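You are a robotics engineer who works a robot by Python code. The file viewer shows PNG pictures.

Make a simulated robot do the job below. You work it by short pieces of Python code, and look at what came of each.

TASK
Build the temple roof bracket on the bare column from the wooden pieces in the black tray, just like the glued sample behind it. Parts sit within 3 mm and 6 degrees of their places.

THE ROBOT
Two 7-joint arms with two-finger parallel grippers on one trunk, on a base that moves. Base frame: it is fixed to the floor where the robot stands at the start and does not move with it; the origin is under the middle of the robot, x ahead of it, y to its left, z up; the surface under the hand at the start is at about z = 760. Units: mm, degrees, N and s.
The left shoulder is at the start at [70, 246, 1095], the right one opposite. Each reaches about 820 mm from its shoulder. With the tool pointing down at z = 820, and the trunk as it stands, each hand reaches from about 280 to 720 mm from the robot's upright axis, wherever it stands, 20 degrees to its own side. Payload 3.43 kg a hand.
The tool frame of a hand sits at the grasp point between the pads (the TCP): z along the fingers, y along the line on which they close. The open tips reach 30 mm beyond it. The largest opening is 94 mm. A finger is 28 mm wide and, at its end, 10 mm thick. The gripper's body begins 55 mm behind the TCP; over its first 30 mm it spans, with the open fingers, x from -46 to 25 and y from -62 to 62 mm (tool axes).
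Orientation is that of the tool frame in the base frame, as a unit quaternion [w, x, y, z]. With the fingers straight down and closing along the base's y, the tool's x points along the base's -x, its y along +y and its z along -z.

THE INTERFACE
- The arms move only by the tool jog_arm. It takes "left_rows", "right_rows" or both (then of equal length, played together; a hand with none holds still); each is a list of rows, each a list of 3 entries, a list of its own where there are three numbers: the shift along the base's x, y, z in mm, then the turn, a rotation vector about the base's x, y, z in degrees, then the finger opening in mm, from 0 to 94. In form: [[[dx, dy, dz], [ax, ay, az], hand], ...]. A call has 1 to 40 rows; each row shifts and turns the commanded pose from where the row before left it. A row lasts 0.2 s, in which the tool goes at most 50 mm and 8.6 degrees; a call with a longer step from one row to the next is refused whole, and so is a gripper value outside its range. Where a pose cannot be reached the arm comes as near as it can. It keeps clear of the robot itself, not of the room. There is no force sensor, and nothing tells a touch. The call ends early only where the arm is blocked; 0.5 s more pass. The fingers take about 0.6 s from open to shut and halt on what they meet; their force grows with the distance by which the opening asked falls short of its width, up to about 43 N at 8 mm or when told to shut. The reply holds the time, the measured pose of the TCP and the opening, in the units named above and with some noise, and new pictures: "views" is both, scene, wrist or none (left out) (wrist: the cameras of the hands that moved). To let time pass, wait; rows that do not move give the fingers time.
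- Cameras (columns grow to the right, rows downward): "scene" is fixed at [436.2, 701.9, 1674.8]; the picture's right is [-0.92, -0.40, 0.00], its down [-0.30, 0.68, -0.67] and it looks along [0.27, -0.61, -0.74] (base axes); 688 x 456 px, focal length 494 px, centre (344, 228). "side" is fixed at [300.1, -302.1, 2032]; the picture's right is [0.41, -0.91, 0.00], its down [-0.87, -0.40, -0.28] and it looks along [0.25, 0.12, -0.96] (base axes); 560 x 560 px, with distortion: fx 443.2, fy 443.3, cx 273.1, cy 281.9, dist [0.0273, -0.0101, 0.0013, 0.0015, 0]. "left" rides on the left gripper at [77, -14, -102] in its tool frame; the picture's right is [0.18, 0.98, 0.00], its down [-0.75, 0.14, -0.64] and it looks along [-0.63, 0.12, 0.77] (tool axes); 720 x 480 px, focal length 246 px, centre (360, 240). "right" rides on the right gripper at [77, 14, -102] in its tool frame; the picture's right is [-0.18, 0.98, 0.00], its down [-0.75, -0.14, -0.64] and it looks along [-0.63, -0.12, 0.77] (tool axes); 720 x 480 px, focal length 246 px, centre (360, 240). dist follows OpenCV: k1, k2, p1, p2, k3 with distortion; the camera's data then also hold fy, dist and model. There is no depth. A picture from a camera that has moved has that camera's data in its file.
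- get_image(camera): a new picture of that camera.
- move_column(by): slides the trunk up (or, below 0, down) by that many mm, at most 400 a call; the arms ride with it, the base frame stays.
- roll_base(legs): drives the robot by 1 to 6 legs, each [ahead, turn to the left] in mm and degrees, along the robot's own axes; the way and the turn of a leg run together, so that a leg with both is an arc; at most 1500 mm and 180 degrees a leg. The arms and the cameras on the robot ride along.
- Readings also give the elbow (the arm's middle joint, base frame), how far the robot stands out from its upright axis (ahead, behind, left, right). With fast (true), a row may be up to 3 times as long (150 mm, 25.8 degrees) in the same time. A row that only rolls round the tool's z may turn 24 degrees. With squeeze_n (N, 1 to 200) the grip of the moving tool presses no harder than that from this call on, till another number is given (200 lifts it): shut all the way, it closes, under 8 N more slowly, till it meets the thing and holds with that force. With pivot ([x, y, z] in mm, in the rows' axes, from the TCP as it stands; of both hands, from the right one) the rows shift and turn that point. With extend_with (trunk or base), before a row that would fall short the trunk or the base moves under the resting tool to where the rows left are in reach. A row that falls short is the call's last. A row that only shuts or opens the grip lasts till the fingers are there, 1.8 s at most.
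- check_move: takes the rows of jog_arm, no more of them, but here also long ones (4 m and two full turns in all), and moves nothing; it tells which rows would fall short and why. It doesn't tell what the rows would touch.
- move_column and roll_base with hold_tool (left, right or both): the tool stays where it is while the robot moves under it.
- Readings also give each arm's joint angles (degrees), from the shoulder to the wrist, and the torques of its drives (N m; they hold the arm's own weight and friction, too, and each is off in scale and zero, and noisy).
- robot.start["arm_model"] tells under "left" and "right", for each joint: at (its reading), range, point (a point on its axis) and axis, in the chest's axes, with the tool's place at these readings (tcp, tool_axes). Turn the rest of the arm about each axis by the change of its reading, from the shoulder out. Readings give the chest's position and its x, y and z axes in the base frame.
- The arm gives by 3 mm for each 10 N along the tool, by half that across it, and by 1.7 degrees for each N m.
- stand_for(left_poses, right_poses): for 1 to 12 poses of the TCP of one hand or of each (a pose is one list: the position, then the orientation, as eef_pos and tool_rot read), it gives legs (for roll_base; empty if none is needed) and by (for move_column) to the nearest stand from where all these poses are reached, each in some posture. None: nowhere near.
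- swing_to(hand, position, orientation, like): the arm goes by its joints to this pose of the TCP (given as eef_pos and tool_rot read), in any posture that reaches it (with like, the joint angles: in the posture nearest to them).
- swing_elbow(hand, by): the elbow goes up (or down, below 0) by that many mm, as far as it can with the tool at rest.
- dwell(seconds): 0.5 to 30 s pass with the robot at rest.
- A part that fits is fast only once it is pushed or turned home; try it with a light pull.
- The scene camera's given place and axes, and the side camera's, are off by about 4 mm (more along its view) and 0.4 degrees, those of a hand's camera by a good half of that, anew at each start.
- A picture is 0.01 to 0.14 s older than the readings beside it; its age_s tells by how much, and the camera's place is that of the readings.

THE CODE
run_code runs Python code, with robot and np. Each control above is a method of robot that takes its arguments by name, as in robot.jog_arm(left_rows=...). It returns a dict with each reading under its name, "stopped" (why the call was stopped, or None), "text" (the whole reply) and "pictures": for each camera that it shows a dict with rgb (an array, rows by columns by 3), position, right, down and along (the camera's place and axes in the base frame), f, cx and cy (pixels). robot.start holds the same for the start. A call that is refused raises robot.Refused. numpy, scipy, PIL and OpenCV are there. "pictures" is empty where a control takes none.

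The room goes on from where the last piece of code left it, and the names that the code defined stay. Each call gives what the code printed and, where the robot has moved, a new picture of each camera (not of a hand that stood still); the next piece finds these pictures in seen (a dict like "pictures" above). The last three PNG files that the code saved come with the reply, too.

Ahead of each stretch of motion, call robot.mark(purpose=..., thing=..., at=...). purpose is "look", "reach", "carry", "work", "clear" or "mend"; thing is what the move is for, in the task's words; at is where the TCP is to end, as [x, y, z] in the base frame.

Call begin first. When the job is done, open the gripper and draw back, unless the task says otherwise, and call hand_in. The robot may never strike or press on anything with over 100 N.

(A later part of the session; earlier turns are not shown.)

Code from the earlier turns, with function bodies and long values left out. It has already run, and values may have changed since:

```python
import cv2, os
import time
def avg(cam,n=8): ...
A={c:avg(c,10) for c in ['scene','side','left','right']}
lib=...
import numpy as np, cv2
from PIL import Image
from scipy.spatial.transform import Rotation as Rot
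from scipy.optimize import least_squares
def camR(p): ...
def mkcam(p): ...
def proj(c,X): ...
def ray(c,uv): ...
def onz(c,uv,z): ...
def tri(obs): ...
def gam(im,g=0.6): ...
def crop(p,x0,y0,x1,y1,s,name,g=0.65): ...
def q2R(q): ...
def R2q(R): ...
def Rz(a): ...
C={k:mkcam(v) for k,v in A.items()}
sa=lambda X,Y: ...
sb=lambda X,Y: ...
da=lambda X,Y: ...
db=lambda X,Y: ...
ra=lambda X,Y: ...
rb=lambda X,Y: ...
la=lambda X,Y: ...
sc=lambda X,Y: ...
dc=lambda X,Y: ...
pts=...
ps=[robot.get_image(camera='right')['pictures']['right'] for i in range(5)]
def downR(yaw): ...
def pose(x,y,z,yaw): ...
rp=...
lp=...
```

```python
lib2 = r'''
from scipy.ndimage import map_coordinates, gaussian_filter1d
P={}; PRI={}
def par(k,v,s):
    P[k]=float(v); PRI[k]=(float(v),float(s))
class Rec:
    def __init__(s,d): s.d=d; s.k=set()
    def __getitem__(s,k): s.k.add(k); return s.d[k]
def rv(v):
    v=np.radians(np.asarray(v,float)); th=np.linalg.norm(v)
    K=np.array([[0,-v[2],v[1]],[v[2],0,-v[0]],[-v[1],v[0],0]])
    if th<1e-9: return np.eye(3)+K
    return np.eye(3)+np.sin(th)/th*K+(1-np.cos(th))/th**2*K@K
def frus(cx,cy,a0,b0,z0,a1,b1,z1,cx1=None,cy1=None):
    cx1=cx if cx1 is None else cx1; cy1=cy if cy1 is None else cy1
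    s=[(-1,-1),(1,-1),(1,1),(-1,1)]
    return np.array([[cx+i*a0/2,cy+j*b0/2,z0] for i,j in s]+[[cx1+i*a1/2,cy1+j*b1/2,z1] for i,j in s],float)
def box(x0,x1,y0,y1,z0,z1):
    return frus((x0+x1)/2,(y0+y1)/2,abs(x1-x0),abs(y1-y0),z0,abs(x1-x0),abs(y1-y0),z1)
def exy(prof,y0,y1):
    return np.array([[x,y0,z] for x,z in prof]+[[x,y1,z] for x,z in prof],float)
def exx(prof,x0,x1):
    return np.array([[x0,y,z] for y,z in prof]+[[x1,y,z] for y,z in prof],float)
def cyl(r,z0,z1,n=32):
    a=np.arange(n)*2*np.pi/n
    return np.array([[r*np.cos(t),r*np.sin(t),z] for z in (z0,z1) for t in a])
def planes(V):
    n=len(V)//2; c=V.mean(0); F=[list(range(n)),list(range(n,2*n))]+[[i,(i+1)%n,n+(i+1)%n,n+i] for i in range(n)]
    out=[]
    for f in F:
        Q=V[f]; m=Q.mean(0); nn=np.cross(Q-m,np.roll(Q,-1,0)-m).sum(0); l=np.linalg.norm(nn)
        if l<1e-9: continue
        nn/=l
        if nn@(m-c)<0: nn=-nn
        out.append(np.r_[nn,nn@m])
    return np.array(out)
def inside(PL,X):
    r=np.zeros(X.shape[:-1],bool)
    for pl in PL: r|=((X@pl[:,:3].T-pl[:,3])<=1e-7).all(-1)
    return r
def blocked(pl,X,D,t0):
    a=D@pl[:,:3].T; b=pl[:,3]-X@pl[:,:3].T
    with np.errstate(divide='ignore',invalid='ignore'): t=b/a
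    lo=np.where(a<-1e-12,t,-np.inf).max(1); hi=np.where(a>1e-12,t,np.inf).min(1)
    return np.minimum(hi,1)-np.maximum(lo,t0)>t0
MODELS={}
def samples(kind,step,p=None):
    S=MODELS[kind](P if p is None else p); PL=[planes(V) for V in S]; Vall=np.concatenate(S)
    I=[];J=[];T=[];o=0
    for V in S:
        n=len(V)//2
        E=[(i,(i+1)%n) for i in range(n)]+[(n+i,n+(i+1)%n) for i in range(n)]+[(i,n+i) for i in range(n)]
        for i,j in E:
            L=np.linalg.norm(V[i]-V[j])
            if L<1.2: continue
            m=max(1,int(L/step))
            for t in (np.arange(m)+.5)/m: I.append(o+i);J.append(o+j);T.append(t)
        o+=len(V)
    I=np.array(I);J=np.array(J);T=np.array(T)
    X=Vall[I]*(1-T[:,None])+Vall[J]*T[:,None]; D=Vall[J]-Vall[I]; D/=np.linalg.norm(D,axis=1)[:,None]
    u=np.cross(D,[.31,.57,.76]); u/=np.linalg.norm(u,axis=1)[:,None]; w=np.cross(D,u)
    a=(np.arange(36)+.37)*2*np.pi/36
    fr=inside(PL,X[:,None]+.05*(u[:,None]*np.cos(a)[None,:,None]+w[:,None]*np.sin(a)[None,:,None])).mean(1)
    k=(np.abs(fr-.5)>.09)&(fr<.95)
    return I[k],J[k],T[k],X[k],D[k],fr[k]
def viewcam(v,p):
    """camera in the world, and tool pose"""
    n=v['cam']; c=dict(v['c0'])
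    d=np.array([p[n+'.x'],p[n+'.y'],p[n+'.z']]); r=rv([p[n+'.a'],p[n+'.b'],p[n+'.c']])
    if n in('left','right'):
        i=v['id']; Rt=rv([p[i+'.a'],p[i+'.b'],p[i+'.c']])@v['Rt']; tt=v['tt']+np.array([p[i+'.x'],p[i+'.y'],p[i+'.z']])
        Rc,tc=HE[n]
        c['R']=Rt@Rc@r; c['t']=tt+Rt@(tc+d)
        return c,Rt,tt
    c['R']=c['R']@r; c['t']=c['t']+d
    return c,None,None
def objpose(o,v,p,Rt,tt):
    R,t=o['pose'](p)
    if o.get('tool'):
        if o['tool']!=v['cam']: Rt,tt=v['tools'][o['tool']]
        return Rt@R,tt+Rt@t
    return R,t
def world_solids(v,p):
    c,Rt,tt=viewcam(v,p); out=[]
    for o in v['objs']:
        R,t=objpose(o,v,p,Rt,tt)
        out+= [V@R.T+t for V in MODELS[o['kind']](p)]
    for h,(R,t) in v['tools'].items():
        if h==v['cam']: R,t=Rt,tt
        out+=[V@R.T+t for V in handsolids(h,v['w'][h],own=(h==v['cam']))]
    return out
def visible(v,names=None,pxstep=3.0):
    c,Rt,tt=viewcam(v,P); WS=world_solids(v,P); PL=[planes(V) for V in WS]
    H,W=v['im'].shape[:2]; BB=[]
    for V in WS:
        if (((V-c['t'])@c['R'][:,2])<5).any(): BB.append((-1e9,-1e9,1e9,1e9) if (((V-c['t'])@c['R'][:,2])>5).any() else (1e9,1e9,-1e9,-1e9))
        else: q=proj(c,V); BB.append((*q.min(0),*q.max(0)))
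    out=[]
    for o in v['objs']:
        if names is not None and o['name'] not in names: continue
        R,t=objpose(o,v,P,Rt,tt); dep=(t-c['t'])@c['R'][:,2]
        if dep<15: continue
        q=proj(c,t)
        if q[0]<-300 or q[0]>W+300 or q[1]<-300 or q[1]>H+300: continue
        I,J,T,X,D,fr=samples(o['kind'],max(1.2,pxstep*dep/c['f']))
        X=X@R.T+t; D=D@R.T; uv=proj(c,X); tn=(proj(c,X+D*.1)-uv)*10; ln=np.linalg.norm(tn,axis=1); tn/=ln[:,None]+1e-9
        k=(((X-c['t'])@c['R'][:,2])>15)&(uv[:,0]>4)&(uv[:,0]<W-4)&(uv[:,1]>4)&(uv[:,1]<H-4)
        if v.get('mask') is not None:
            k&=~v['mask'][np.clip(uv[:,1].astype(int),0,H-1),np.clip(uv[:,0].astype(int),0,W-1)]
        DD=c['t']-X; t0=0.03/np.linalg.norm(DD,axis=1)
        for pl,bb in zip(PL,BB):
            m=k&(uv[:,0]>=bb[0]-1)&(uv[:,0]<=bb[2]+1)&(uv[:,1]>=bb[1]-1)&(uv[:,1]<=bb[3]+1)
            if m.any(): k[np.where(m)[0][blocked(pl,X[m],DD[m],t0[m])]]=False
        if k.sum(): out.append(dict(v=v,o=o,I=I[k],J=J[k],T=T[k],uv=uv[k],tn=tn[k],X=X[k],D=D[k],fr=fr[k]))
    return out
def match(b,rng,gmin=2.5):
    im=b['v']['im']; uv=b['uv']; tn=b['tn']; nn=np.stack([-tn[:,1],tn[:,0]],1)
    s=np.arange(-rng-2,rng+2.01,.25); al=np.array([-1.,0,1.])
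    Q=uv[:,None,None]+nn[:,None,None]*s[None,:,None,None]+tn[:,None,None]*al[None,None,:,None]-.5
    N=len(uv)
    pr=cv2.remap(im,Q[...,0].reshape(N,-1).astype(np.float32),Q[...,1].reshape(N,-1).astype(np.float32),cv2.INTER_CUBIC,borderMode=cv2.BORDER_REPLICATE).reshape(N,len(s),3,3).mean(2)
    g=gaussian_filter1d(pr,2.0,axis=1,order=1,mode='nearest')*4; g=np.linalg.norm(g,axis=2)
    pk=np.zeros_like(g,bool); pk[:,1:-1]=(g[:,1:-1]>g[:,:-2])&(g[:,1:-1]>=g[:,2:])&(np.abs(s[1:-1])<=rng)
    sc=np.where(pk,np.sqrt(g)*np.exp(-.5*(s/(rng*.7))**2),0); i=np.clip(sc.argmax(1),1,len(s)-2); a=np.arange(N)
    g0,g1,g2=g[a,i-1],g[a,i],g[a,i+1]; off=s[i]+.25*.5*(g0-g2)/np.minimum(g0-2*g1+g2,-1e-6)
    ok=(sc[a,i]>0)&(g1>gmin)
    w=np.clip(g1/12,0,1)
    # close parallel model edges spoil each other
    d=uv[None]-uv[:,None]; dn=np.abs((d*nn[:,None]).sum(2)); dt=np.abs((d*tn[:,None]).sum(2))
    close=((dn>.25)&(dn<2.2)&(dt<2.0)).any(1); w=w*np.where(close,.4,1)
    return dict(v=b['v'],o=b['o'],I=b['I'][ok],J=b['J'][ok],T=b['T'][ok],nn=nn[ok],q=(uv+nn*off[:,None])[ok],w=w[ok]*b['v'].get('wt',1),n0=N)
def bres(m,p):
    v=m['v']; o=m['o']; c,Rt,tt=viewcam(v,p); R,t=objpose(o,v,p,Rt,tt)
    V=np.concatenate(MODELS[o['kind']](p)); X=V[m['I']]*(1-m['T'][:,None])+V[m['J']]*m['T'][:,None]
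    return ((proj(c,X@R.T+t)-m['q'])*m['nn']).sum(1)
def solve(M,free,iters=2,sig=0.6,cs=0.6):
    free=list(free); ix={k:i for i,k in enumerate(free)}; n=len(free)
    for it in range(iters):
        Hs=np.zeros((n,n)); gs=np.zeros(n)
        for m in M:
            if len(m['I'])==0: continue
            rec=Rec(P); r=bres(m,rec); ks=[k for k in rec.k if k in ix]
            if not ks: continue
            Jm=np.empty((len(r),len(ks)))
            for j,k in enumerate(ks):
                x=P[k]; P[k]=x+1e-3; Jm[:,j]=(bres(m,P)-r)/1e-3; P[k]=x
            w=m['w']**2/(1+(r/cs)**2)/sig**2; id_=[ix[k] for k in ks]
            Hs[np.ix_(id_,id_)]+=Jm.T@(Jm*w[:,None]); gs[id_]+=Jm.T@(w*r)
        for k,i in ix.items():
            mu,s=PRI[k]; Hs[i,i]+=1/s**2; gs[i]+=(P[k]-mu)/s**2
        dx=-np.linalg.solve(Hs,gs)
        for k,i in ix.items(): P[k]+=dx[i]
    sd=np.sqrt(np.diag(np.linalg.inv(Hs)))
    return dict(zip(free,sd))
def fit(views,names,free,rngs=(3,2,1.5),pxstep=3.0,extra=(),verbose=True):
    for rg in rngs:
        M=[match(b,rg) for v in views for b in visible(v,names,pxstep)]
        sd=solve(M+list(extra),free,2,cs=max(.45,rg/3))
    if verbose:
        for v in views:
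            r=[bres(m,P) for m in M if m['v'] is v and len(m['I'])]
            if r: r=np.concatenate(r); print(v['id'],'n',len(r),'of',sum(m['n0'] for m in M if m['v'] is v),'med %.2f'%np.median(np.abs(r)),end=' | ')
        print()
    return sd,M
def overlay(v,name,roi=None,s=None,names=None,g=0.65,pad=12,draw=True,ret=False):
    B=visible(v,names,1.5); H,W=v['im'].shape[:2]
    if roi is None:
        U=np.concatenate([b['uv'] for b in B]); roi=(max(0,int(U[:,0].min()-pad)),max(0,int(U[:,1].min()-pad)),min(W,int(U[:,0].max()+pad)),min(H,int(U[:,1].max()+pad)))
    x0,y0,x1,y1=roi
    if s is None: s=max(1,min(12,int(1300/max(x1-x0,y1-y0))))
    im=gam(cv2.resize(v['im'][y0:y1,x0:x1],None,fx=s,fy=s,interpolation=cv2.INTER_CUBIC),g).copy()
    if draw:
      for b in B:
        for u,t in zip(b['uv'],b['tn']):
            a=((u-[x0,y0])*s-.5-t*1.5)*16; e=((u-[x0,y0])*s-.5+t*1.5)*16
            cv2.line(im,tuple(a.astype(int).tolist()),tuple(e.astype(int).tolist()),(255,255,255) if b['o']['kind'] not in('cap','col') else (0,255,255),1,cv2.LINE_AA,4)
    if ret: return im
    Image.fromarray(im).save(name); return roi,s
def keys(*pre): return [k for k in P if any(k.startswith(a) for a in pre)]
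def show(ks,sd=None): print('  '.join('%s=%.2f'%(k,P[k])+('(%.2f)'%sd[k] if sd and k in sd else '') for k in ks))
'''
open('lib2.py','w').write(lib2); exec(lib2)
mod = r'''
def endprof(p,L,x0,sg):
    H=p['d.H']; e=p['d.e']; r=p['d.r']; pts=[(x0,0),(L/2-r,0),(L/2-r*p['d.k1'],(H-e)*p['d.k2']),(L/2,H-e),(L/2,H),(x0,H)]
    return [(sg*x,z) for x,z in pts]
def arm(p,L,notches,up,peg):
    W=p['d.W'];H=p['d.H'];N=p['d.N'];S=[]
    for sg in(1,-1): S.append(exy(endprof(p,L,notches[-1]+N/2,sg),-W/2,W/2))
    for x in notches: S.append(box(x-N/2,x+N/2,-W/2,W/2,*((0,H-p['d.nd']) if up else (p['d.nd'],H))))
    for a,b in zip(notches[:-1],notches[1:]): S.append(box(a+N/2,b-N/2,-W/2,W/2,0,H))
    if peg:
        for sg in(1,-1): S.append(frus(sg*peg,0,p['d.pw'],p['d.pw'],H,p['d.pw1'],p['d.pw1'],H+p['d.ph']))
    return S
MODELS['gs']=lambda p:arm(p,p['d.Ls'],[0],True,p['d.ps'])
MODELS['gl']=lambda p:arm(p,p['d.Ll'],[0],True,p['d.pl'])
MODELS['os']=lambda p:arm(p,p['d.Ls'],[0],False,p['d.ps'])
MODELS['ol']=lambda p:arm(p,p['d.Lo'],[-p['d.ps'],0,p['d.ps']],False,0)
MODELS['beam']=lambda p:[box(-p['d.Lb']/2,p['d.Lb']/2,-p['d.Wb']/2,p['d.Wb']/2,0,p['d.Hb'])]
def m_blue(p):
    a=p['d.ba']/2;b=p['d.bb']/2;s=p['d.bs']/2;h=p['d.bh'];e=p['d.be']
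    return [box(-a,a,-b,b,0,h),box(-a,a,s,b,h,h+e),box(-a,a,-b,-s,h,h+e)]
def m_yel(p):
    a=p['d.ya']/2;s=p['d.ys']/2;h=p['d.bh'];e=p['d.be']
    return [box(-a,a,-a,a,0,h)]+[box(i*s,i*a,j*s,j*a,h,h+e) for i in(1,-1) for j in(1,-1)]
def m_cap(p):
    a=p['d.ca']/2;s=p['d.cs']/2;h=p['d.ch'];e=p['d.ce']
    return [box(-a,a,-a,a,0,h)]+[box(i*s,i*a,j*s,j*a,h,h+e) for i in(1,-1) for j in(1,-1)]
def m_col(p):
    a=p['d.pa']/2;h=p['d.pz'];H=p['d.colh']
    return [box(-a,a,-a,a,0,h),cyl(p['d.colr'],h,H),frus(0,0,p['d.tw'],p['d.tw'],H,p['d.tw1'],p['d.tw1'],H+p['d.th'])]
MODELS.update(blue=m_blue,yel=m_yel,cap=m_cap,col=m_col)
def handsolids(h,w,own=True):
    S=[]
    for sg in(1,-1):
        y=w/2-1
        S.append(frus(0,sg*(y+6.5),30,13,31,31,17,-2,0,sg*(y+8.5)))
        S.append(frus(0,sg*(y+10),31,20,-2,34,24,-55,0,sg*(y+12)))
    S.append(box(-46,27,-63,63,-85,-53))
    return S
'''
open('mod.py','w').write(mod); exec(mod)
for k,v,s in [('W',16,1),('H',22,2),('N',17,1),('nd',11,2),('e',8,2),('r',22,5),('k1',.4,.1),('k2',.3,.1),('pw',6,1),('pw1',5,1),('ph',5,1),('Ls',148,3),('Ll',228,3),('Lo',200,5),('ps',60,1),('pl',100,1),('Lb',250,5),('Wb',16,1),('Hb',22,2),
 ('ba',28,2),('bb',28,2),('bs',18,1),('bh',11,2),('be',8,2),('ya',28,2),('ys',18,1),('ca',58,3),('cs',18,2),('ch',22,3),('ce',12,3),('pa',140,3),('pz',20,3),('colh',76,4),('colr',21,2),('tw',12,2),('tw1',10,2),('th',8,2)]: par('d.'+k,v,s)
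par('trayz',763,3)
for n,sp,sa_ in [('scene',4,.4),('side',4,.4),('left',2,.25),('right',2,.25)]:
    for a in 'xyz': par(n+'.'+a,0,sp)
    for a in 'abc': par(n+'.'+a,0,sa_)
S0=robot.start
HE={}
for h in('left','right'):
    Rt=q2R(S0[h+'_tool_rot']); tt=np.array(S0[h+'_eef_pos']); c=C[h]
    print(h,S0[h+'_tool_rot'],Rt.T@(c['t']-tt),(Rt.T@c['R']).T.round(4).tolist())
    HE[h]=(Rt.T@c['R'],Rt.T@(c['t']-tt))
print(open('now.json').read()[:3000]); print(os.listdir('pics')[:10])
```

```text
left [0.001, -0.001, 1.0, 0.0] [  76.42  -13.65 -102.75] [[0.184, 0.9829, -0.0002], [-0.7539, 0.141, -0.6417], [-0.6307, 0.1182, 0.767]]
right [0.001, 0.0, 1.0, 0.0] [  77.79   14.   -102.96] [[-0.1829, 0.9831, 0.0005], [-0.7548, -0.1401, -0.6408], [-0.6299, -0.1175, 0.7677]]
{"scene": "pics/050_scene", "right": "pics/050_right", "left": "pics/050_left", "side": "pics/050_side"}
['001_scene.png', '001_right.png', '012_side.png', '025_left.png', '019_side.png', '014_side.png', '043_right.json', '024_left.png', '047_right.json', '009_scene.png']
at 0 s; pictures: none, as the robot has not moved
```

```python
def nomHE(sg):
    ps=np.radians(10.54); s,c=np.sin(np.radians(40)),np.cos(np.radians(40))
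    right=np.array([-sg*np.sin(ps),np.cos(ps),0]); along=np.array([-s*np.cos(ps),-sg*s*np.sin(ps),c]); down=np.cross(along,right)
    return np.array([right,down,along]).T, np.array([77.2,sg*14.0,-102.5])
HE['right']=nomHE(1); HE['left']=nomHE(-1)
print(HE['right'][0].T, HE['left'][0].T)
OBJ={}
def traypose(n):
    return lambda p:(Rz(p[n+'.yaw']),np.array([p[n+'.x'],p[n+'.y'],p['trayz']]))
def addobj(n,kind,x,y,yaw):
    par(n+'.x',x,15);par(n+'.y',y,15);par(n+'.yaw',yaw,15)
    OBJ[n]=dict(name=n,kind=kind,pose=traypose(n))
def seed(n,kind,a,b,z):
    a=onz(C['side'],np.array(a),z); b=onz(C['side'],np.array(b),z); m=(a+b)/2
    yaw=np.degrees(np.arctan2(b[1]-a[1],b[0]-a[0])); yaw=(yaw+90)%180-90
    addobj(n,kind,m[0],m[1],yaw); print(n,m,round(yaw,1),round(np.linalg.norm(a-b),1))
seed('OS','os',da(346,303),da(558,95),790)
seed('OL','ol',da(490,522),da(800,108),786)
seed('R1','beam',da(515,735),da(927,258),786)
seed('G1','gs',da(1005,211),da(1267,376),790)
seed('G2','gs',da(1196,507),da(1410,742),790)
seed('G3','gs',db(143,1155),db(351,932),790)
seed('R2','beam',db(355,232),db(667,768),786)
seed('R3','beam',db(350,82),db(858,420),786)
addobj('GL','gl',548.5,-418.4,-18.2)
seed('B1','blue',da(80,687),da(170,697),778)
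seed('B2','blue',da(920,97),da(975,152),778)
seed('B3','blue',da(1230,835),da(1314,850),778)
seed('B4','blue',db(800,562),db(858,612),778)
seed('B5','blue',db(458,706),db(468,795),778)
seed('B6','blue',db(513,895),db(575,952),778)
seed('B7','blue',db(432,1085),db(487,1152),778)
seed('B8','blue',db(233,1205),db(317,1228),778)
seed('Y1','yel',da(978,500),da(1058,472),778)
seed('Y2','yel',db(556,788),db(622,836),778)
addobj('CAP','cap',601,-19.7,-15.5)
addobj('COL','col',720,-205.8,-30)
VIEWS={}
def toolfrom(h,c):
    Rc,tc=HE[h]; Rt=c['R']@Rc.T; return Rt,c['t']-Rt@tc
def mkview(id_,cam,pic,objs,tools,w,st=.35,sr=.06):
    c0=mkcam(pic); v=dict(id=id_,cam=cam,c0=c0,im=np.ascontiguousarray(pic.get('rgbf',pic['rgb']).astype(np.float32)),objs=list(objs),tools=dict(tools),w=dict(w))
    if cam in HE:
        v['Rt'],v['tt']=toolfrom(cam,c0); v['tools'][cam]=(v['Rt'],v['tt'])
        for a in 'xyz': par(id_+'.'+a,0,st)
        for a in 'abc': par(id_+'.'+a,0,sr)
    VIEWS[id_]=v; return v
tools0={h:toolfrom(h,C[h]) for h in HE}
V0=[mkview('v0'+c,c,A[c],OBJ.values(),tools0,dict(left=94,right=94)) for c in ['scene','side','left','right']]
def polymask(shape,polys):
    m=np.zeros(shape[:2],np.uint8)
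    for q in polys: cv2.fillPoly(m,[np.array(q,np.int32)],1)
    return m>0
VIEWS['v0side']['mask']=polymask((560,560),[[(280,345),(315,322),(335,332),(346,350),(344,382),(300,400)]])
allposes=[n+'.'+a for n in OBJ for a in('x','y','yaw')]
camk=keys('scene.','side.','left.','right.')
t=time.time()
big=['OS','OL','R1','R2','R3','G1','G2','G3','GL','COL','CAP']
sd,M=fit(V0,big,[k for k in allposes if k.split('.')[0] in big]+camk+['trayz'],rngs=(4,3,2))
sd,M=fit(V0,None,allposes+camk+['trayz']+keys('d.'),rngs=(2,1.5,1.2))
print(time.time()-t)
show(keys('d.')+['trayz'],sd); show(camk,sd)
overlay(V0[0],'a.png',(230,85,550,300),4)
overlay(V0[1],'b.png',(190,165,460,425),5)
overlay(V0[3],'c.png',(190,80,660,300),3)
```

```text
[[-0.18  0.98  0.  ]
 [-0.75 -0.14 -0.64]
 [-0.63 -0.12  0.77]] [[ 0.18  0.98  0.  ]
 [-0.75  0.14 -0.64]
 [-0.63  0.12  0.77]]
OS [865.73  45.32 790.  ] -17.7 120.4
OL [854.89 -42.68 786.  ] -9.8 211.6
R1 [ 798.71 -100.61  786.  ] -14.4 250.8
G1 [ 937.56 -210.92  790.  ] 79.0 120.4
G2 [ 837.69 -319.32  790.  ] 63.1 120.2
G3 [ 457.93 -476.79  790.  ] -20.8 120.3
R2 [ 707.52 -493.52  786.  ] 50.5 250.7
R3 [ 822.92 -492.35  786.  ] 77.7 248.9
B1 [634.52  72.71 778.  ] -72.3 34.2
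B2 [ 980.7  -115.01  778.  ] 65.6 32.1
B3 [ 757.5 -341.4  778. ] -76.3 31.3
B4 [ 727.46 -627.46  778.  ] 70.3 29.7
B5 [ 602.54 -515.34  778.  ] 26.6 35.9
B6 [ 551.19 -568.22  778.  ] 70.1 31.7
B7 [ 466.84 -563.73  778.  ] 62.2 31.8
B8 [ 402.65 -511.74  778.  ] -80.3 33.0
Y1 [ 850.36 -200.27  778.  ] -45.1 32.9
Y2 [ 600.22 -569.61  778.  ] 76.8 31.2
v0scene n 1009 of 1042 med 0.37 | v0side n 894 of 908 med 0.33 | v0left n 555 of 555 med 0.30 | v0right n 482 of 500 med 0.34 | 
v0scene n 1216 of 1447 med 0.29 | v0side n 1117 of 1284 med 0.25 | v0left n 685 of 710 med 0.14 | v0right n 594 of 699 med 0.21 | 
14.01026463508606
d.W=16.51(0.12)  d.H=22.91(0.18)  d.N=17.10(0.47)  d.nd=12.22(0.48)  d.e=9.25(0.90)  d.r=25.17(2.09)  d.k1=0.35(0.05)  d.k2=0.33(0.06)  d.pw=6.10(0.79)  d.pw1=5.19(0.72)  d.ph=5.36(0.70)  d.Ls=150.82(0.91)  d.Ll=230.74(1.13)  d.Lo=200.16(2.48)  d.ps=60.23(0.58)  d.pl=100.03(0.67)  d.Lb=251.67(1.24)  d.Wb=16.06(0.20)  d.Hb=20.81(0.22)  d.ba=28.34(0.39)  d.bb=29.14(0.46)  d.bs=19.03(0.45)  d.bh=11.84(0.46)  d.be=7.47(0.54)  d.ya=27.51(0.63)  d.ys=17.82(0.81)  d.ca=55.91(0.32)  d.cs=17.77(0.39)  d.ch=21.64(0.57)  d.ce=12.12(0.47)  d.pa=140.56(0.51)  d.pz=22.34(0.40)  d.colh=77.16(0.74)  d.colr=21.45(0.30)  d.tw=12.20(1.84)  d.tw1=10.19(1.89)  d.th=8.02(1.92)  trayz=765.72(1.68)
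scene.x=21.39(2.52)  scene.y=-1.23(2.44)  scene.z=1.31(2.89)  scene.a=-0.43(0.11)  scene.b=0.91(0.11)  scene.c=-0.59(0.11)  side.x=-6.00(3.04)  side.y=4.92(3.07)  side.z=-0.39(2.56)  side.a=0.03(0.14)  side.b=0.06(0.15)  side.c=-0.47(0.13)  left.x=3.24(1.39)  left.y=-2.17(1.38)  left.z=0.38(1.32)  left.a=0.09(0.08)  left.b=0.03(0.11)  left.c=-0.55(0.10)  right.x=-0.14(1.39)  right.y=0.60(1.41)  right.z=1.05(1.32)  right.a=-0.17(0.14)  right.b=0.07(0.13)  right.c=-0.57(0.11)
at 0 s; pictures: a.png, b.png, c.png
```

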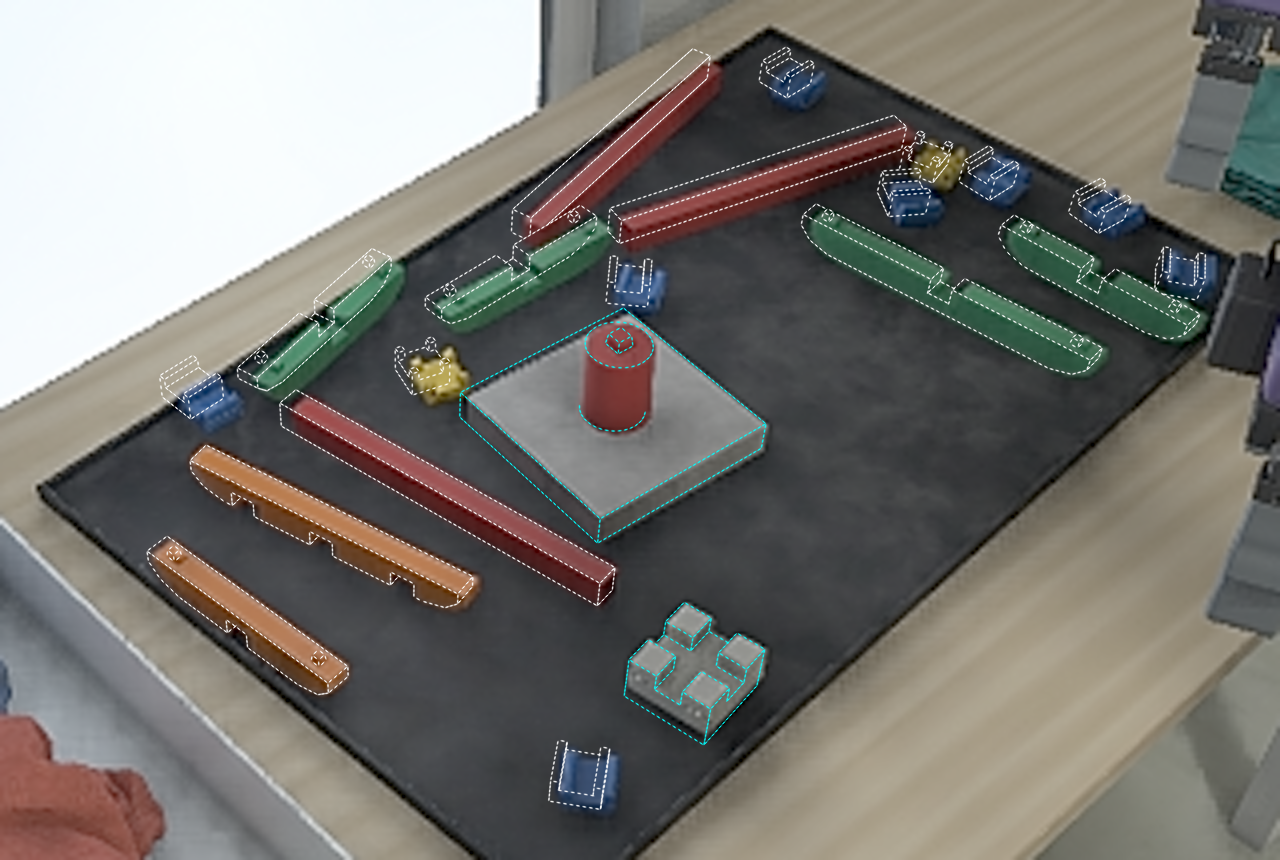

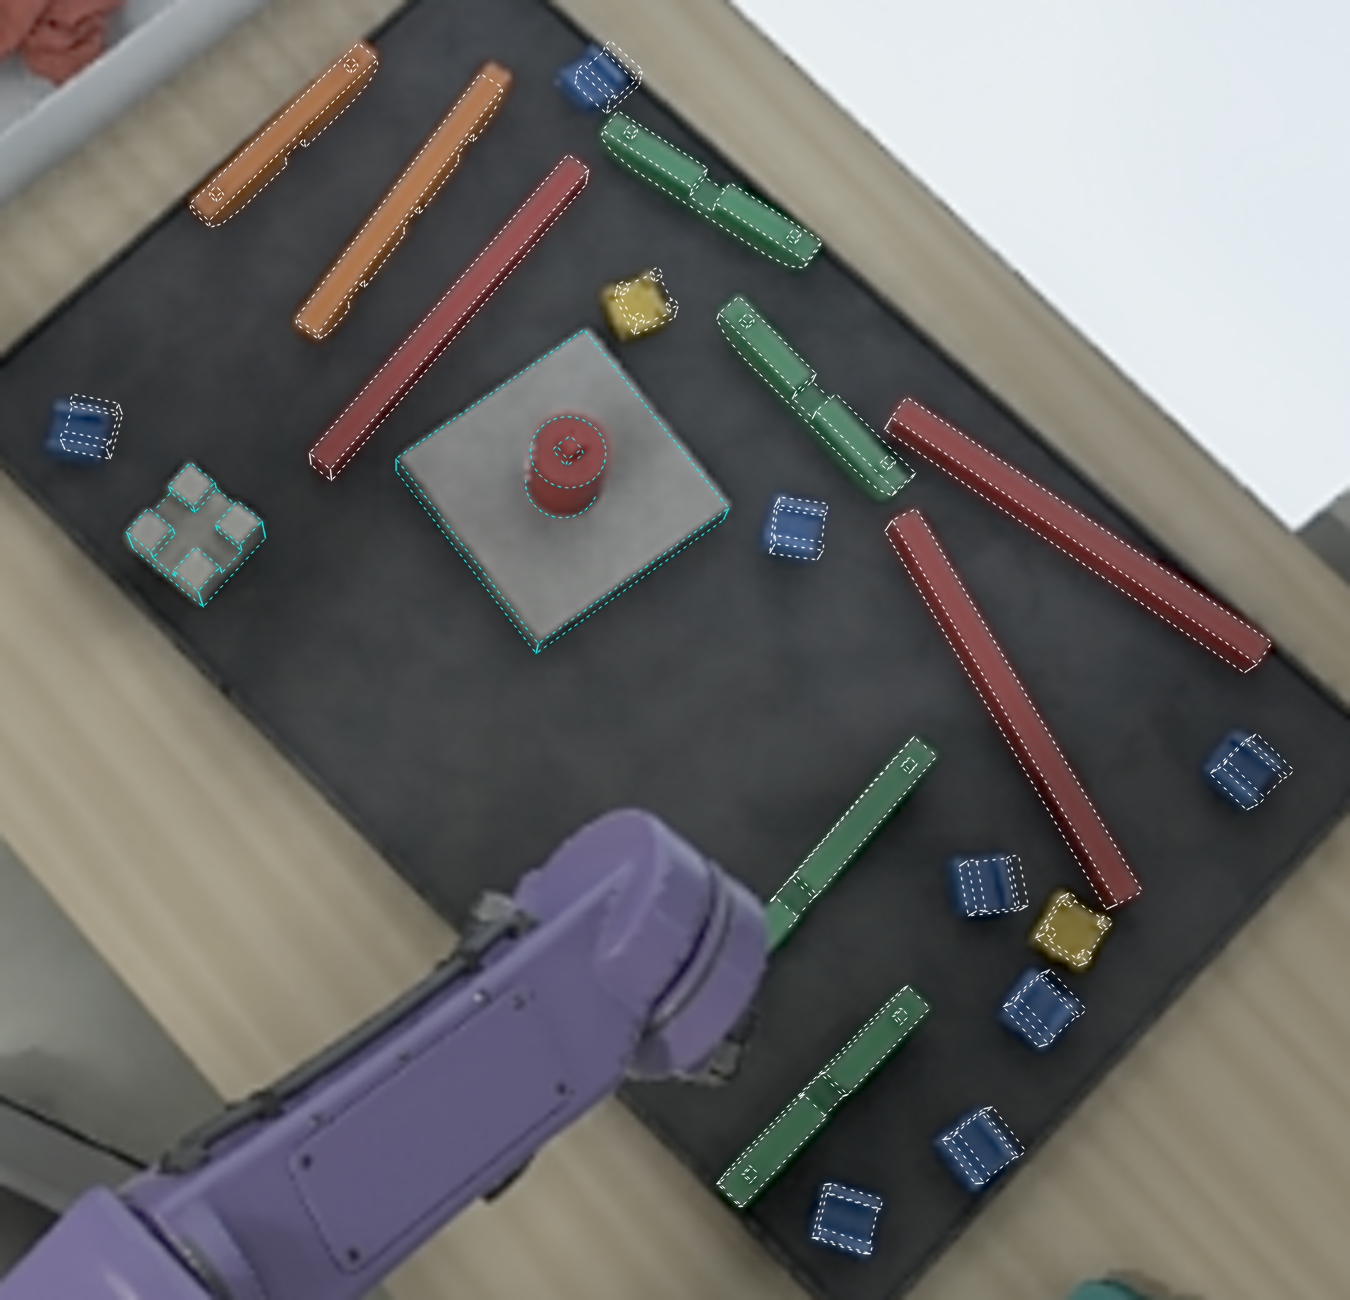

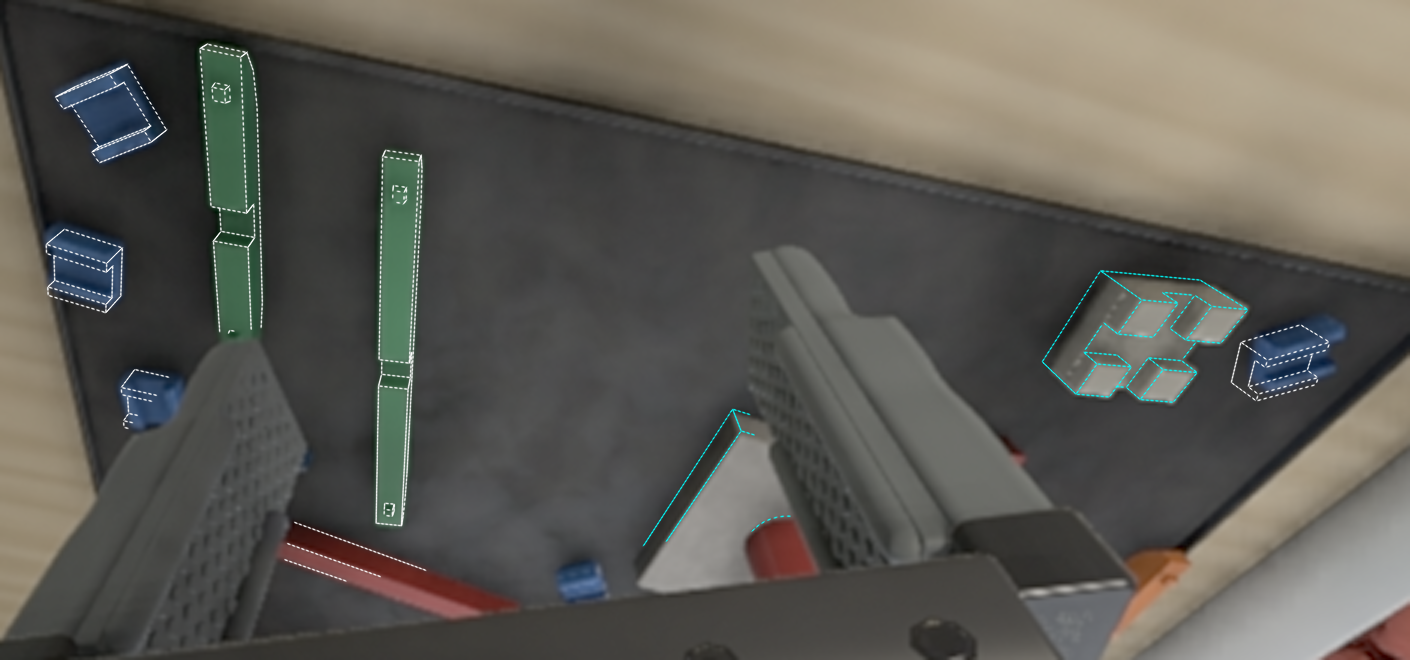

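```python
pts1={
'base_far':[('scene',sa(700,326)),('side',da(940,524))],
'base_left':[('scene',sa(903,508)),('side',da(638,733))],
'base_near':[('scene',sa(1153,371)),('side',da(860,1030))],
'base_right':[('scene',sa(945,200)),('side',da(1170,805))],
'tenon':[('scene',sa(929,238)),('side',da(914,707))],
'trayNL':[('scene',sa(838,1108)),('side',(170+38/4,140+425/4)),('right',rb(1270,200)),('left',la(1350,716))],
'trayFL':[('scene',sa(55,460)),('side',(170+465/4,140+50/4))],
'trayFR':[('scene',sb(507,80)),('side',db(1052,566))],
'GLpeg1':[('scene',sb(622,418)),('side',db(360,580)),('right',ra(748,952)),('left',la(302,632))],
'GLpeg2':[('scene',sb(1054,628)),('right',ra(766,428)),('left',la(233,291))],
'G3peg1':[('scene',sb(968,434)),('side',db(351,932)),('left',la(43,378))],
'G3peg2':[('scene',sb(1229,568)),('side',db(143,1155)),('right',ra(464,260))],
'OSpeg1':[('scene',sa(266,560)),('side',da(558,95))],
'OSpeg2':[('scene',sa(478,712)),('side',da(346,303)),('right',rb(565,862))],
'G1peg1':[('scene',sa(416,278)),('side',da(1005,211))],
'G1peg2':[('scene',sa(574,135)),('side',da(1267,376))],
'G2peg1':[('scene',sa(688,175)),('side',da(1196,507))],
'G2peg2':[('scene',sa(887,72)),('side',da(1410,742))],
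'capA':[('scene',sa(1035,657)),('side',da(385,834)),('right',rb(378,398))],
'capB':[('scene',sa(977,716)),('side',da(305,772)),('right',rb(560,410))],
'capC':[('scene',sa(1060,763)),('side',da(233,848)),('right',rb(680,265))],
'capD':[('scene',sa(1117,704)),('side',da(313,912)),('right',rb(507,255))],
}
pts1.update({k:v for k,v in pts.items() if k.startswith('beam')})
for k in P: P[k]=PRI[k][0]
VC={v['cam']:v for v in V0}
def cams(): return {k:viewcam(v,P)[0] for k,v in VC.items()}
def f(x):
    for k,a in zip(camk,x): P[k]=a
    cs=cams(); r=[]; Z={}
    for k,o in pts1.items():
        ob=[(cs[c],np.array(uv)) for c,uv in o]
        X,_=tri(ob); Z[k]=X
        r+=[(proj(c,X)-uv)/.4 for c,uv in ob]
    zs=np.array([Z[k][2] for k in Z if 'peg' in k]); r.append((zs-zs.mean())/1.5)
    r.append(np.array([x[i]/PRI[k][1] for i,k in enumerate(camk)]))
    f.Z=Z
    return np.concatenate(r)
s=least_squares(f,np.zeros(len(camk)),loss='soft_l1',diff_step=None,x_scale=[PRI[k][1] for k in camk]); f(s.x); show(camk); print(np.std(s.fun))
for k,X in f.Z.items(): print(k,X)
C=cams()
seed('OS','os',da(346,303),da(558,95),791)
seed('OL','ol',da(490,522),da(800,108),786)
seed('R1','beam',da(515,735),da(927,258),786)
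seed('G1','gs',da(1005,211),da(1267,376),791)
seed('G2','gs',da(1196,507),da(1410,742),791)
seed('G3','gs',db(143,1155),db(351,932),791)
seed('R2','beam',db(355,232),db(667,768),786)
seed('R3','beam',db(350,82),db(858,420),786)
m=(f.Z['GLpeg1']+f.Z['GLpeg2'])/2; addobj('GL','gl',m[0],m[1],-18.2)
seed('B1','blue',da(80,687),da(170,697),775)
seed('B2','blue',da(920,97),da(975,152),775)
seed('B3','blue',da(1230,835),da(1314,850),775)
seed('B4','blue',db(800,562),db(858,612),775)
seed('B5','blue',db(458,706),db(468,795),775)
seed('B6','blue',db(513,895),db(575,952),775)
seed('B7','blue',db(432,1085),db(487,1152),775)
seed('B8','blue',db(233,1205),db(317,1228),775)
seed('Y1','yel',da(978,500),da(1058,472),775)
seed('Y2','yel',db(556,788),db(622,836),775)
m=np.mean([f.Z['cap'+a] for a in 'ABCD'],0); addobj('CAP','cap',m[0],m[1],-15.5)
m=np.mean([f.Z['base_'+a] for a in('far','left','near','right')],0); addobj('COL','col',m[0],m[1],-30)
for v in V0: v['objs']=list(OBJ.values())
par('d.Lo',216,5);par('d.Ls',150,3);par('d.Ll',230,3);par('d.ba',30,2);par('d.bb',30,2);par('d.ya',30,2);par('d.ca',56,2);par('d.H',23,2)
sd,M=fit(V0,None,allposes+['trayz'],rngs=(2,1.5))
sd,M=fit(V0,None,allposes+camk+['trayz']+keys('d.'),rngs=(2,1.5,1.2))
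show(keys('d.')+['trayz'],sd); show(camk,sd)
overlay(V0[0],'a.png',(230,85,550,300),4)
overlay(V0[1],'b.png',(190,165,460,425),5)
overlay(V0[3],'c.png',(190,80,660,300),3)
```

```text
scene.x=-4.12  scene.y=2.10  scene.z=2.81  scene.a=0.14  scene.b=-0.27  scene.c=0.05  side.x=3.97  side.y=-0.79  side.z=-1.67  side.a=-0.28  side.b=-0.25  side.c=0.14  left.x=-0.33  left.y=-1.40  left.z=-1.24  left.a=-0.02  left.b=-0.16  left.c=0.28  right.x=0.32  right.y=0.97  right.z=1.59  right.a=-0.14  right.b=-0.19  right.c=-0.17
0.56976728604358
base_far [ 814.59 -178.9   785.4 ]
base_left [ 692.29 -109.71  786.31]
base_near [ 622.13 -230.04  785.72]
base_right [ 745.36 -299.86  787.06]
tenon [ 720.66 -204.19  848.96]
trayNL [614.87 158.48 768.21]
trayFL [1042.65   -8.09  768.17]
trayFR [ 770.41 -706.46  768.61]
GLpeg1 [ 642.23 -449.07  792.91]
GLpeg2 [ 453.   -388.52  792.18]
G3peg1 [ 509.65 -495.4   792.15]
G3peg2 [ 397.67 -452.83  791.79]
OSpeg1 [916.45  26.52 793.18]
OSpeg2 [802.84  63.38 791.06]
G1peg1 [ 940.75 -151.34  791.83]
G1peg2 [ 917.8  -268.77  792.23]
G2peg1 [ 857.71 -264.36  791.36]
G2peg2 [ 801.74 -370.9   792.35]
capA [614.41 -44.8  796.76]
capB [623.7   -6.29 799.04]
capC [586.72   4.14 800.41]
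capD [576.88 -32.96 799.96]
beamA_far_top_R [1031.96  438.58 1080.85]
beamA_far_top_L [1039.99  451.84 1078.3 ]
beamA_near_top_R [ 803.42  538.65 1081.48]
beamA_near_top_L [ 809.41  551.63 1081.86]
beamA_near_bot_R [ 804.67  538.41 1058.67]
beamB_far_top_L [1062.87  507.52 1079.72]
beamB_near_top_L [ 832.93  607.24 1081.98]
beamC_near_top_L [ 859.31  662.93 1079.5 ]
beamC_near_top_R [ 852.1   649.03 1080.66]
beamC_near_bot_R [ 852.64  648.94 1058.22]
OS [859.66  45.35 791.  ] -17.9 119.6
OL [849.07 -42.06 786.  ] -10.0 210.2
R1 [793.1  -99.67 786.  ] -14.5 249.3
G1 [ 930.34 -209.95  791.  ] 78.9 119.8
G2 [ 831.03 -317.67  791.  ] 63.0 119.6
G3 [ 453.19 -474.19  791.  ] -20.8 119.8
R2 [ 701.71 -491.08  786.  ] 50.5 249.7
R3 [ 816.39 -489.91  786.  ] 77.6 247.8
B1 [630.89  74.59 775.  ] -72.4 34.2
B2 [ 975.44 -113.96  775.  ] 65.6 32.0
B3 [ 752.75 -339.64  775.  ] -76.4 31.3
B4 [ 722.23 -625.16  775.  ] 70.2 29.7
B5 [ 597.93 -513.26  775.  ] 26.6 35.9
B6 [ 546.59 -566.08  775.  ] 70.0 31.7
B7 [ 462.38 -561.61  775.  ] 62.1 31.8
B8 [ 398.31 -509.65  775.  ] -80.4 33.0
Y1 [ 845.54 -198.83  775.  ] -45.3 32.8
Y2 [ 595.51 -567.46  775.  ] 76.7 31.1
v0scene n 1425 of 1431 med 0.24 | v0side n 1252 of 1298 med 0.23 | v0left n 675 of 682 med 0.27 | v0right n 693 of 746 med 0.47 | 
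v0scene n 1391 of 1436 med 0.12 | v0side n 1180 of 1295 med 0.14 | v0left n 692 of 701 med 0.14 | v0right n 655 of 729 med 0.18 | 
d.W=16.54(0.12)  d.H=22.87(0.17)  d.N=17.08(0.45)  d.nd=12.10(0.47)  d.e=9.23(0.87)  d.r=23.88(2.03)  d.k1=0.36(0.05)  d.k2=0.34(0.06)  d.pw=6.37(0.73)  d.pw1=5.18(0.69)  d.ph=5.68(0.63)  d.Ls=150.49(0.85)  d.Ll=230.31(1.00)  d.Lo=211.51(2.12)  d.ps=60.14(0.48)  d.pl=100.05(0.63)  d.Lb=250.34(1.08)  d.Wb=16.22(0.19)  d.Hb=20.76(0.21)  d.ba=29.38(0.36)  d.bb=29.00(0.34)  d.bs=18.84(0.35)  d.bh=10.64(0.36)  d.be=8.26(0.41)  d.ya=29.55(0.65)  d.ys=17.77(0.72)  d.ca=55.96(0.31)  d.cs=17.91(0.39)  d.ch=21.30(0.55)  d.ce=12.09(0.47)  d.pa=139.95(0.46)  d.pz=22.07(0.35)  d.colh=78.69(0.65)  d.colr=21.84(0.22)  d.tw=12.40(1.86)  d.tw1=10.13(1.86)  d.th=7.92(1.92)  trayz=766.04(1.67)
scene.x=-1.35(2.45)  scene.y=4.60(2.39)  scene.z=1.67(2.66)  scene.a=0.30(0.09)  scene.b=-0.17(0.10)  scene.c=0.14(0.10)  side.x=1.10(2.88)  side.y=0.29(2.95)  side.z=-1.38(2.51)  side.a=-0.11(0.13)  side.b=-0.17(0.14)  side.c=0.26(0.13)  left.x=0.57(1.37)  left.y=-2.37(1.37)  left.z=-0.60(1.30)  left.a=0.03(0.08)  left.b=-0.14(0.11)  left.c=-0.03(0.10)  right.x=-0.39(1.37)  right.y=1.13(1.40)  right.z=2.03(1.31)  right.a=-0.15(0.13)  right.b=-0.18(0.12)  right.c=-0.06(0.10)
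at 0 s; pictures: a.png, b.png, c.png
```

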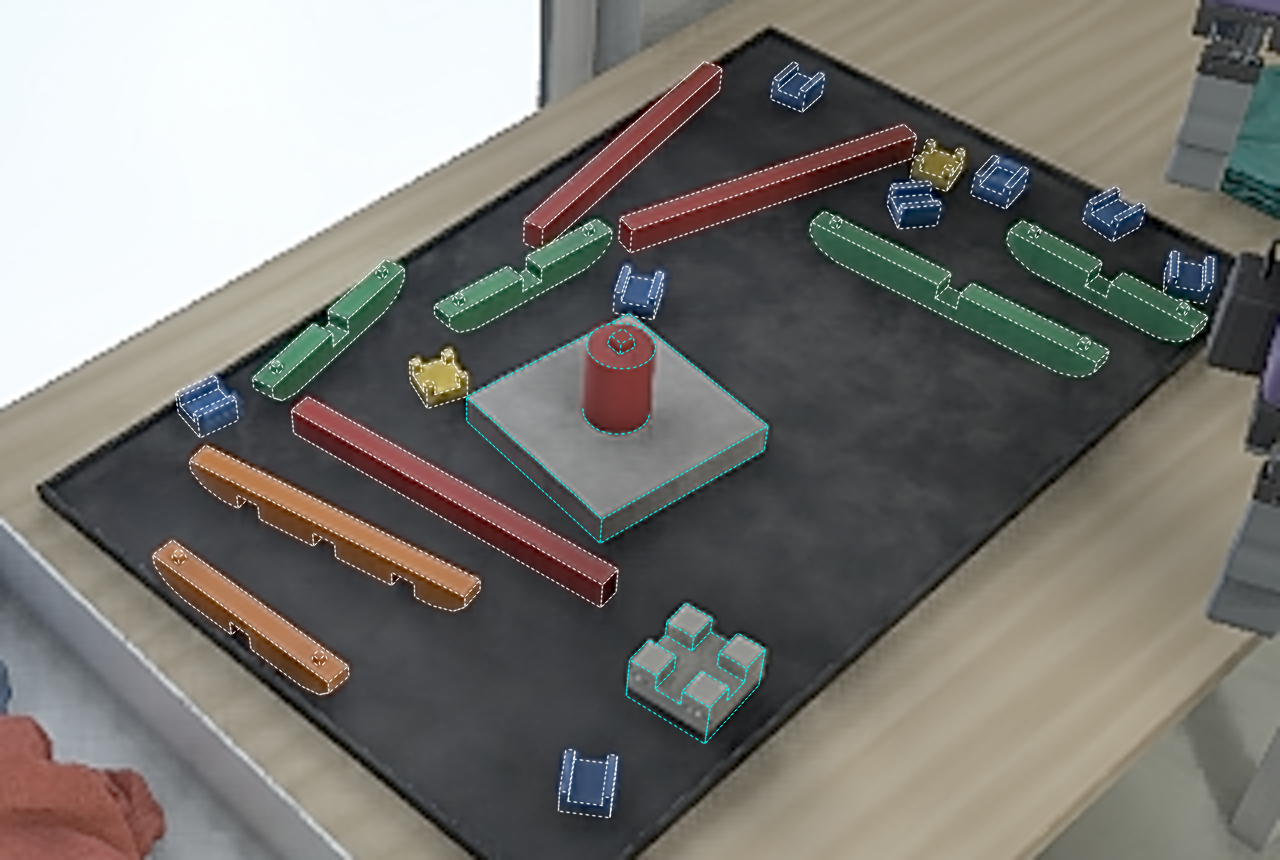

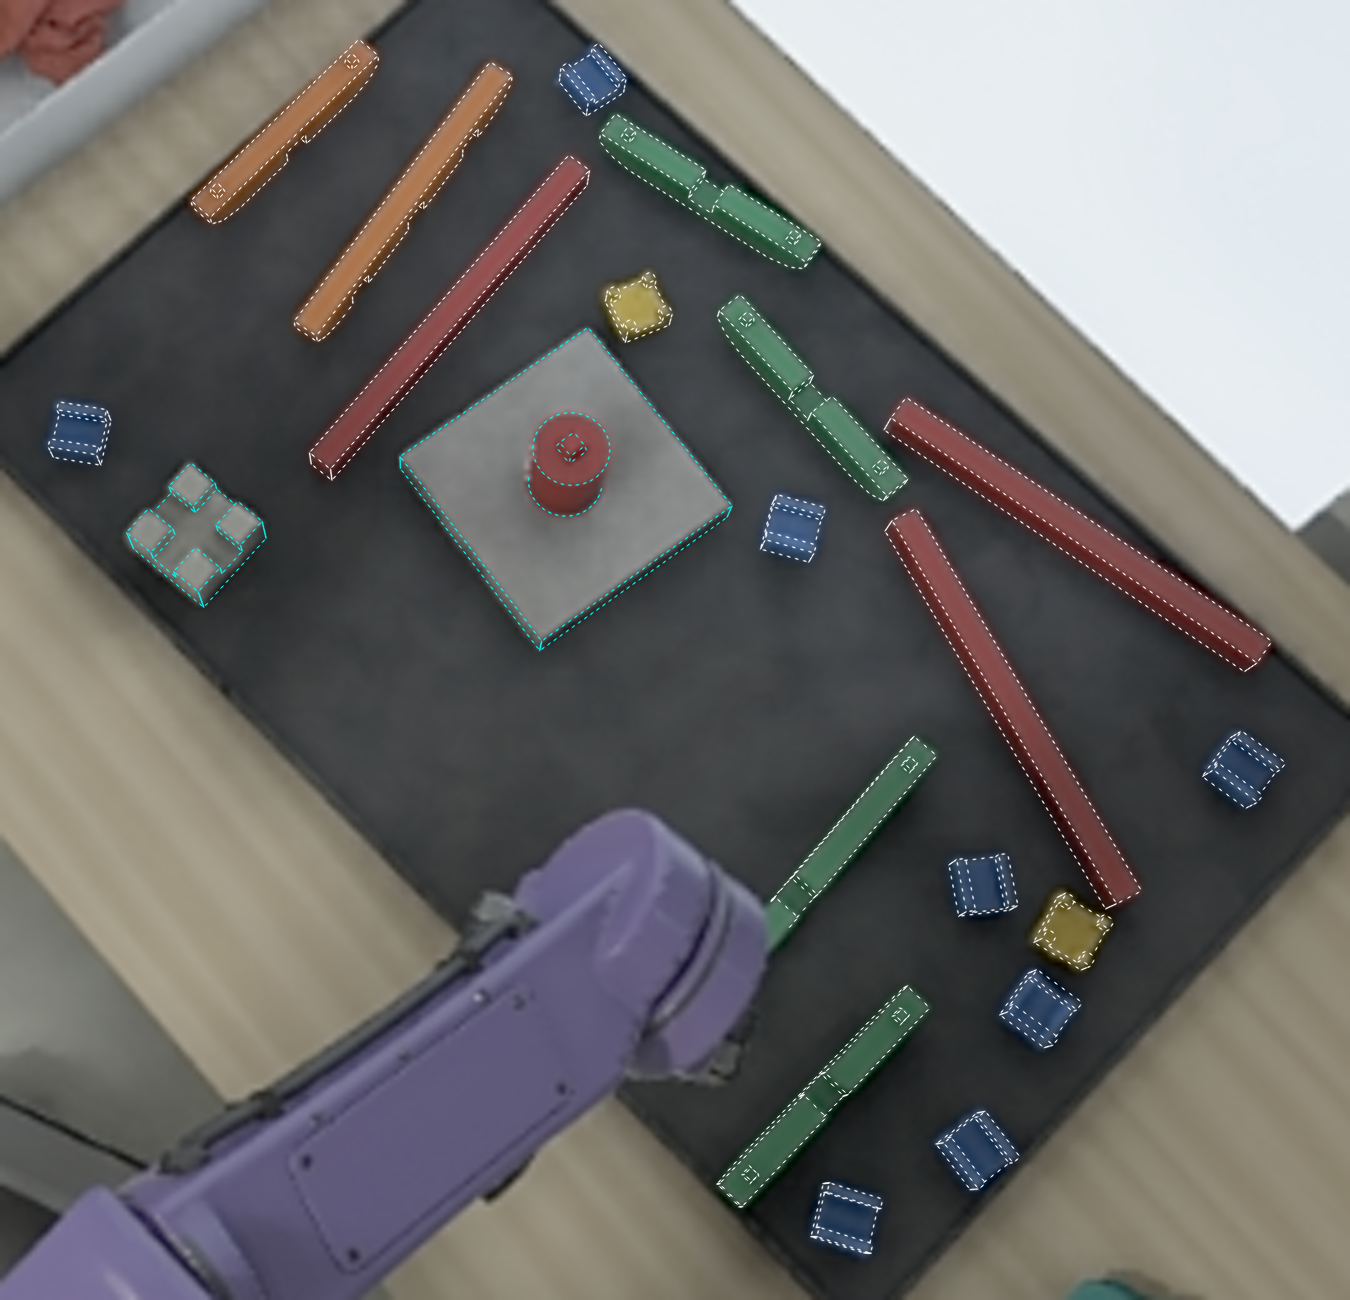

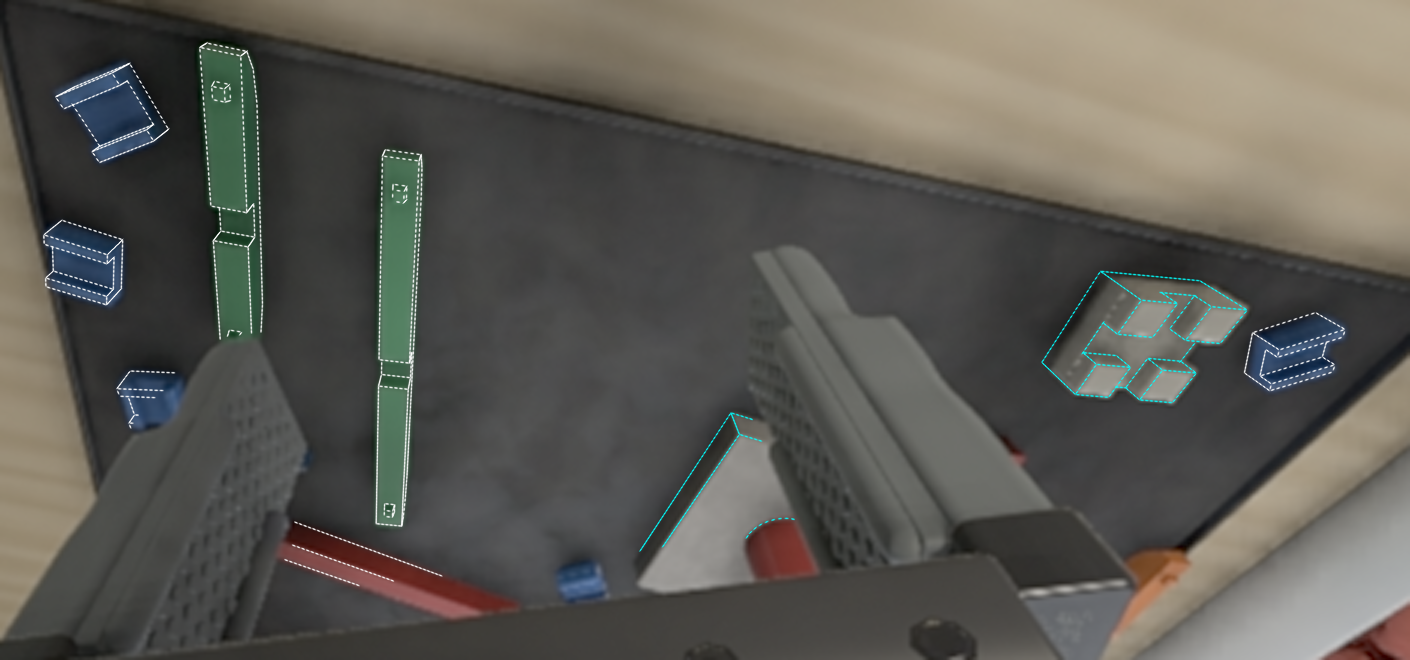

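```python
par('B6.yaw',-20,15)
sd,M=fit(V0,['B6'],keys('B6.'),rngs=(2,1.5,1.2))
def levels(p):
    z0=p['d.colh']; z1=z0+p['d.ch']; z2=z1+p['d.H']; z3=z2+p['d.bh']; z4=z3+p['d.H']; z5=z4+p['d.bh']
    return [z0,z1,z2,z3,z4,z5]
# bracket frame: u along the green arms and beams, v along the orange arms
SLOTS={'cap':('cap',0,0,0,0),'g1':('gs',0,0,1,0),'o1':('os',0,0,1,90),
 'b1+':('blue',60,0,2,0),'b1-':('blue',-60,0,2,0),'y+':('yel',0,60,2,0),'y-':('yel',0,-60,2,0),
 'gl':('gl',0,0,3,0),'g+':('gs',0,60,3,0),'g-':('gs',0,-60,3,0),'ol':('ol',0,0,3,90),
 'b+0':('blue',100,0,4,0),'b-0':('blue',-100,0,4,0),'b++':('blue',60,60,4,0),'b-+':('blue',-60,60,4,0),'b+-':('blue',60,-60,4,0),'b--':('blue',-60,-60,4,0),
 'r0':('beam',0,0,5,0),'r+':('beam',0,60,5,0),'r-':('beam',0,-60,5,0)}
par('SM.x',946,15);par('SM.y',556,15);par('SM.z',894,15);par('SM.yaw',-23.6,5)
def smpose(u,v,l,yaw):
    def f(p):
        R=Rz(p['SM.yaw']); z=0 if l is None else levels(p)[l]
        return R@Rz(yaw),np.array([p['SM.x'],p['SM.y'],p['SM.z']+z])+R@[u,v,0]
    return f
SMO=[dict(name='SM'+k,kind=s[0],pose=smpose(*s[1:])) for k,s in SLOTS.items()]+[dict(name='SMcol',kind='col',pose=smpose(0,0,None,0))]
Z=f.Z
c=(Z['beamB_far_top_L']+Z['beamB_near_top_L'])/2-Rz(-23.6)@[0,8,0]; print(c)
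P['SM.x'],P['SM.y']=c[:2]; P['SM.z']=c[2]-levels(P)[5]-P['d.Hb']
VS=[dict(V0[0],objs=SMO),dict(V0[1],objs=SMO)]
sd,MS=fit(VS,['SMr0','SMr+','SMr-'],keys('SM.')+camk,rngs=(3,2,1.5),extra=M)
sd,MS=fit(VS,None,keys('SM.')+camk,rngs=(2,1.5),extra=M)
show(keys('SM.'))
overlay(VS[0],'a.png',(0,245,170,456),6,g=.55)
overlay(VS[1],'b.png',(15,0,155,125),10,g=.55)
for n in OBJ: print(n,'%.1f %.1f %.1f'%(P[n+'.x'],P[n+'.y'],P[n+'.yaw']),(Rz(21)@[P[n+'.x'],P[n+'.y'],0])[:2])
```

```text
v0scene n 31 of 35 med 0.33 | v0side n 34 of 36 med 0.23 | v0left n 7 of 9 med 0.87 | v0right n 23 of 25 med 0.38 | 
[ 944.7   550.05 1080.85]
v0scene n 432 of 438 med 0.25 | v0side n 279 of 279 med 0.16 | 
v0scene n 1096 of 1165 med 0.32 | v0side n 545 of 599 med 0.26 | 
SM.x=947.26  SM.y=547.83  SM.z=892.13  SM.yaw=-23.85
OS 861.5 44.5 -18.6 [788.36 350.3 ]
OL 849.0 -42.4 -10.2 [807.84 264.68]
R1 793.7 -98.8 -14.8 [776.36 192.18]
G1 931.0 -210.8 79.0 [944.7 136.8]
G2 830.6 -317.6 62.7 [889.24   1.13]
G3 453.4 -472.6 -21.4 [ 592.66 -278.73]
R2 703.2 -491.0 50.5 [ 832.5 -206.4]
R3 816.8 -489.7 77.4 [ 938.04 -164.48]
GL 547.7 -418.7 -18.0 [ 661.34 -194.59]
B1 632.6 74.5 -75.6 [563.89 296.26]
B2 976.4 -114.4 58.5 [952.54 243.13]
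B3 752.2 -338.3 -81.8 [823.51 -46.29]
B4 722.7 -625.6 75.6 [ 898.88 -325.07]
B5 599.4 -513.4 31.0 [ 743.61 -264.5 ]
B6 547.3 -564.7 -16.5 [ 713.26 -331.04]
B7 461.7 -560.5 59.3 [ 631.84 -357.79]
B8 399.2 -508.2 -82.1 [ 554.75 -331.38]
Y1 845.6 -200.5 -42.8 [861.32 115.82]
Y2 595.8 -568.4 83.2 [ 759.9  -317.19]
CAP 602.0 -19.5 -16.0 [569.06 197.53]
COL 720.1 -204.8 -29.8 [745.68  66.89]
at 0 s; pictures: a.png, b.png
```

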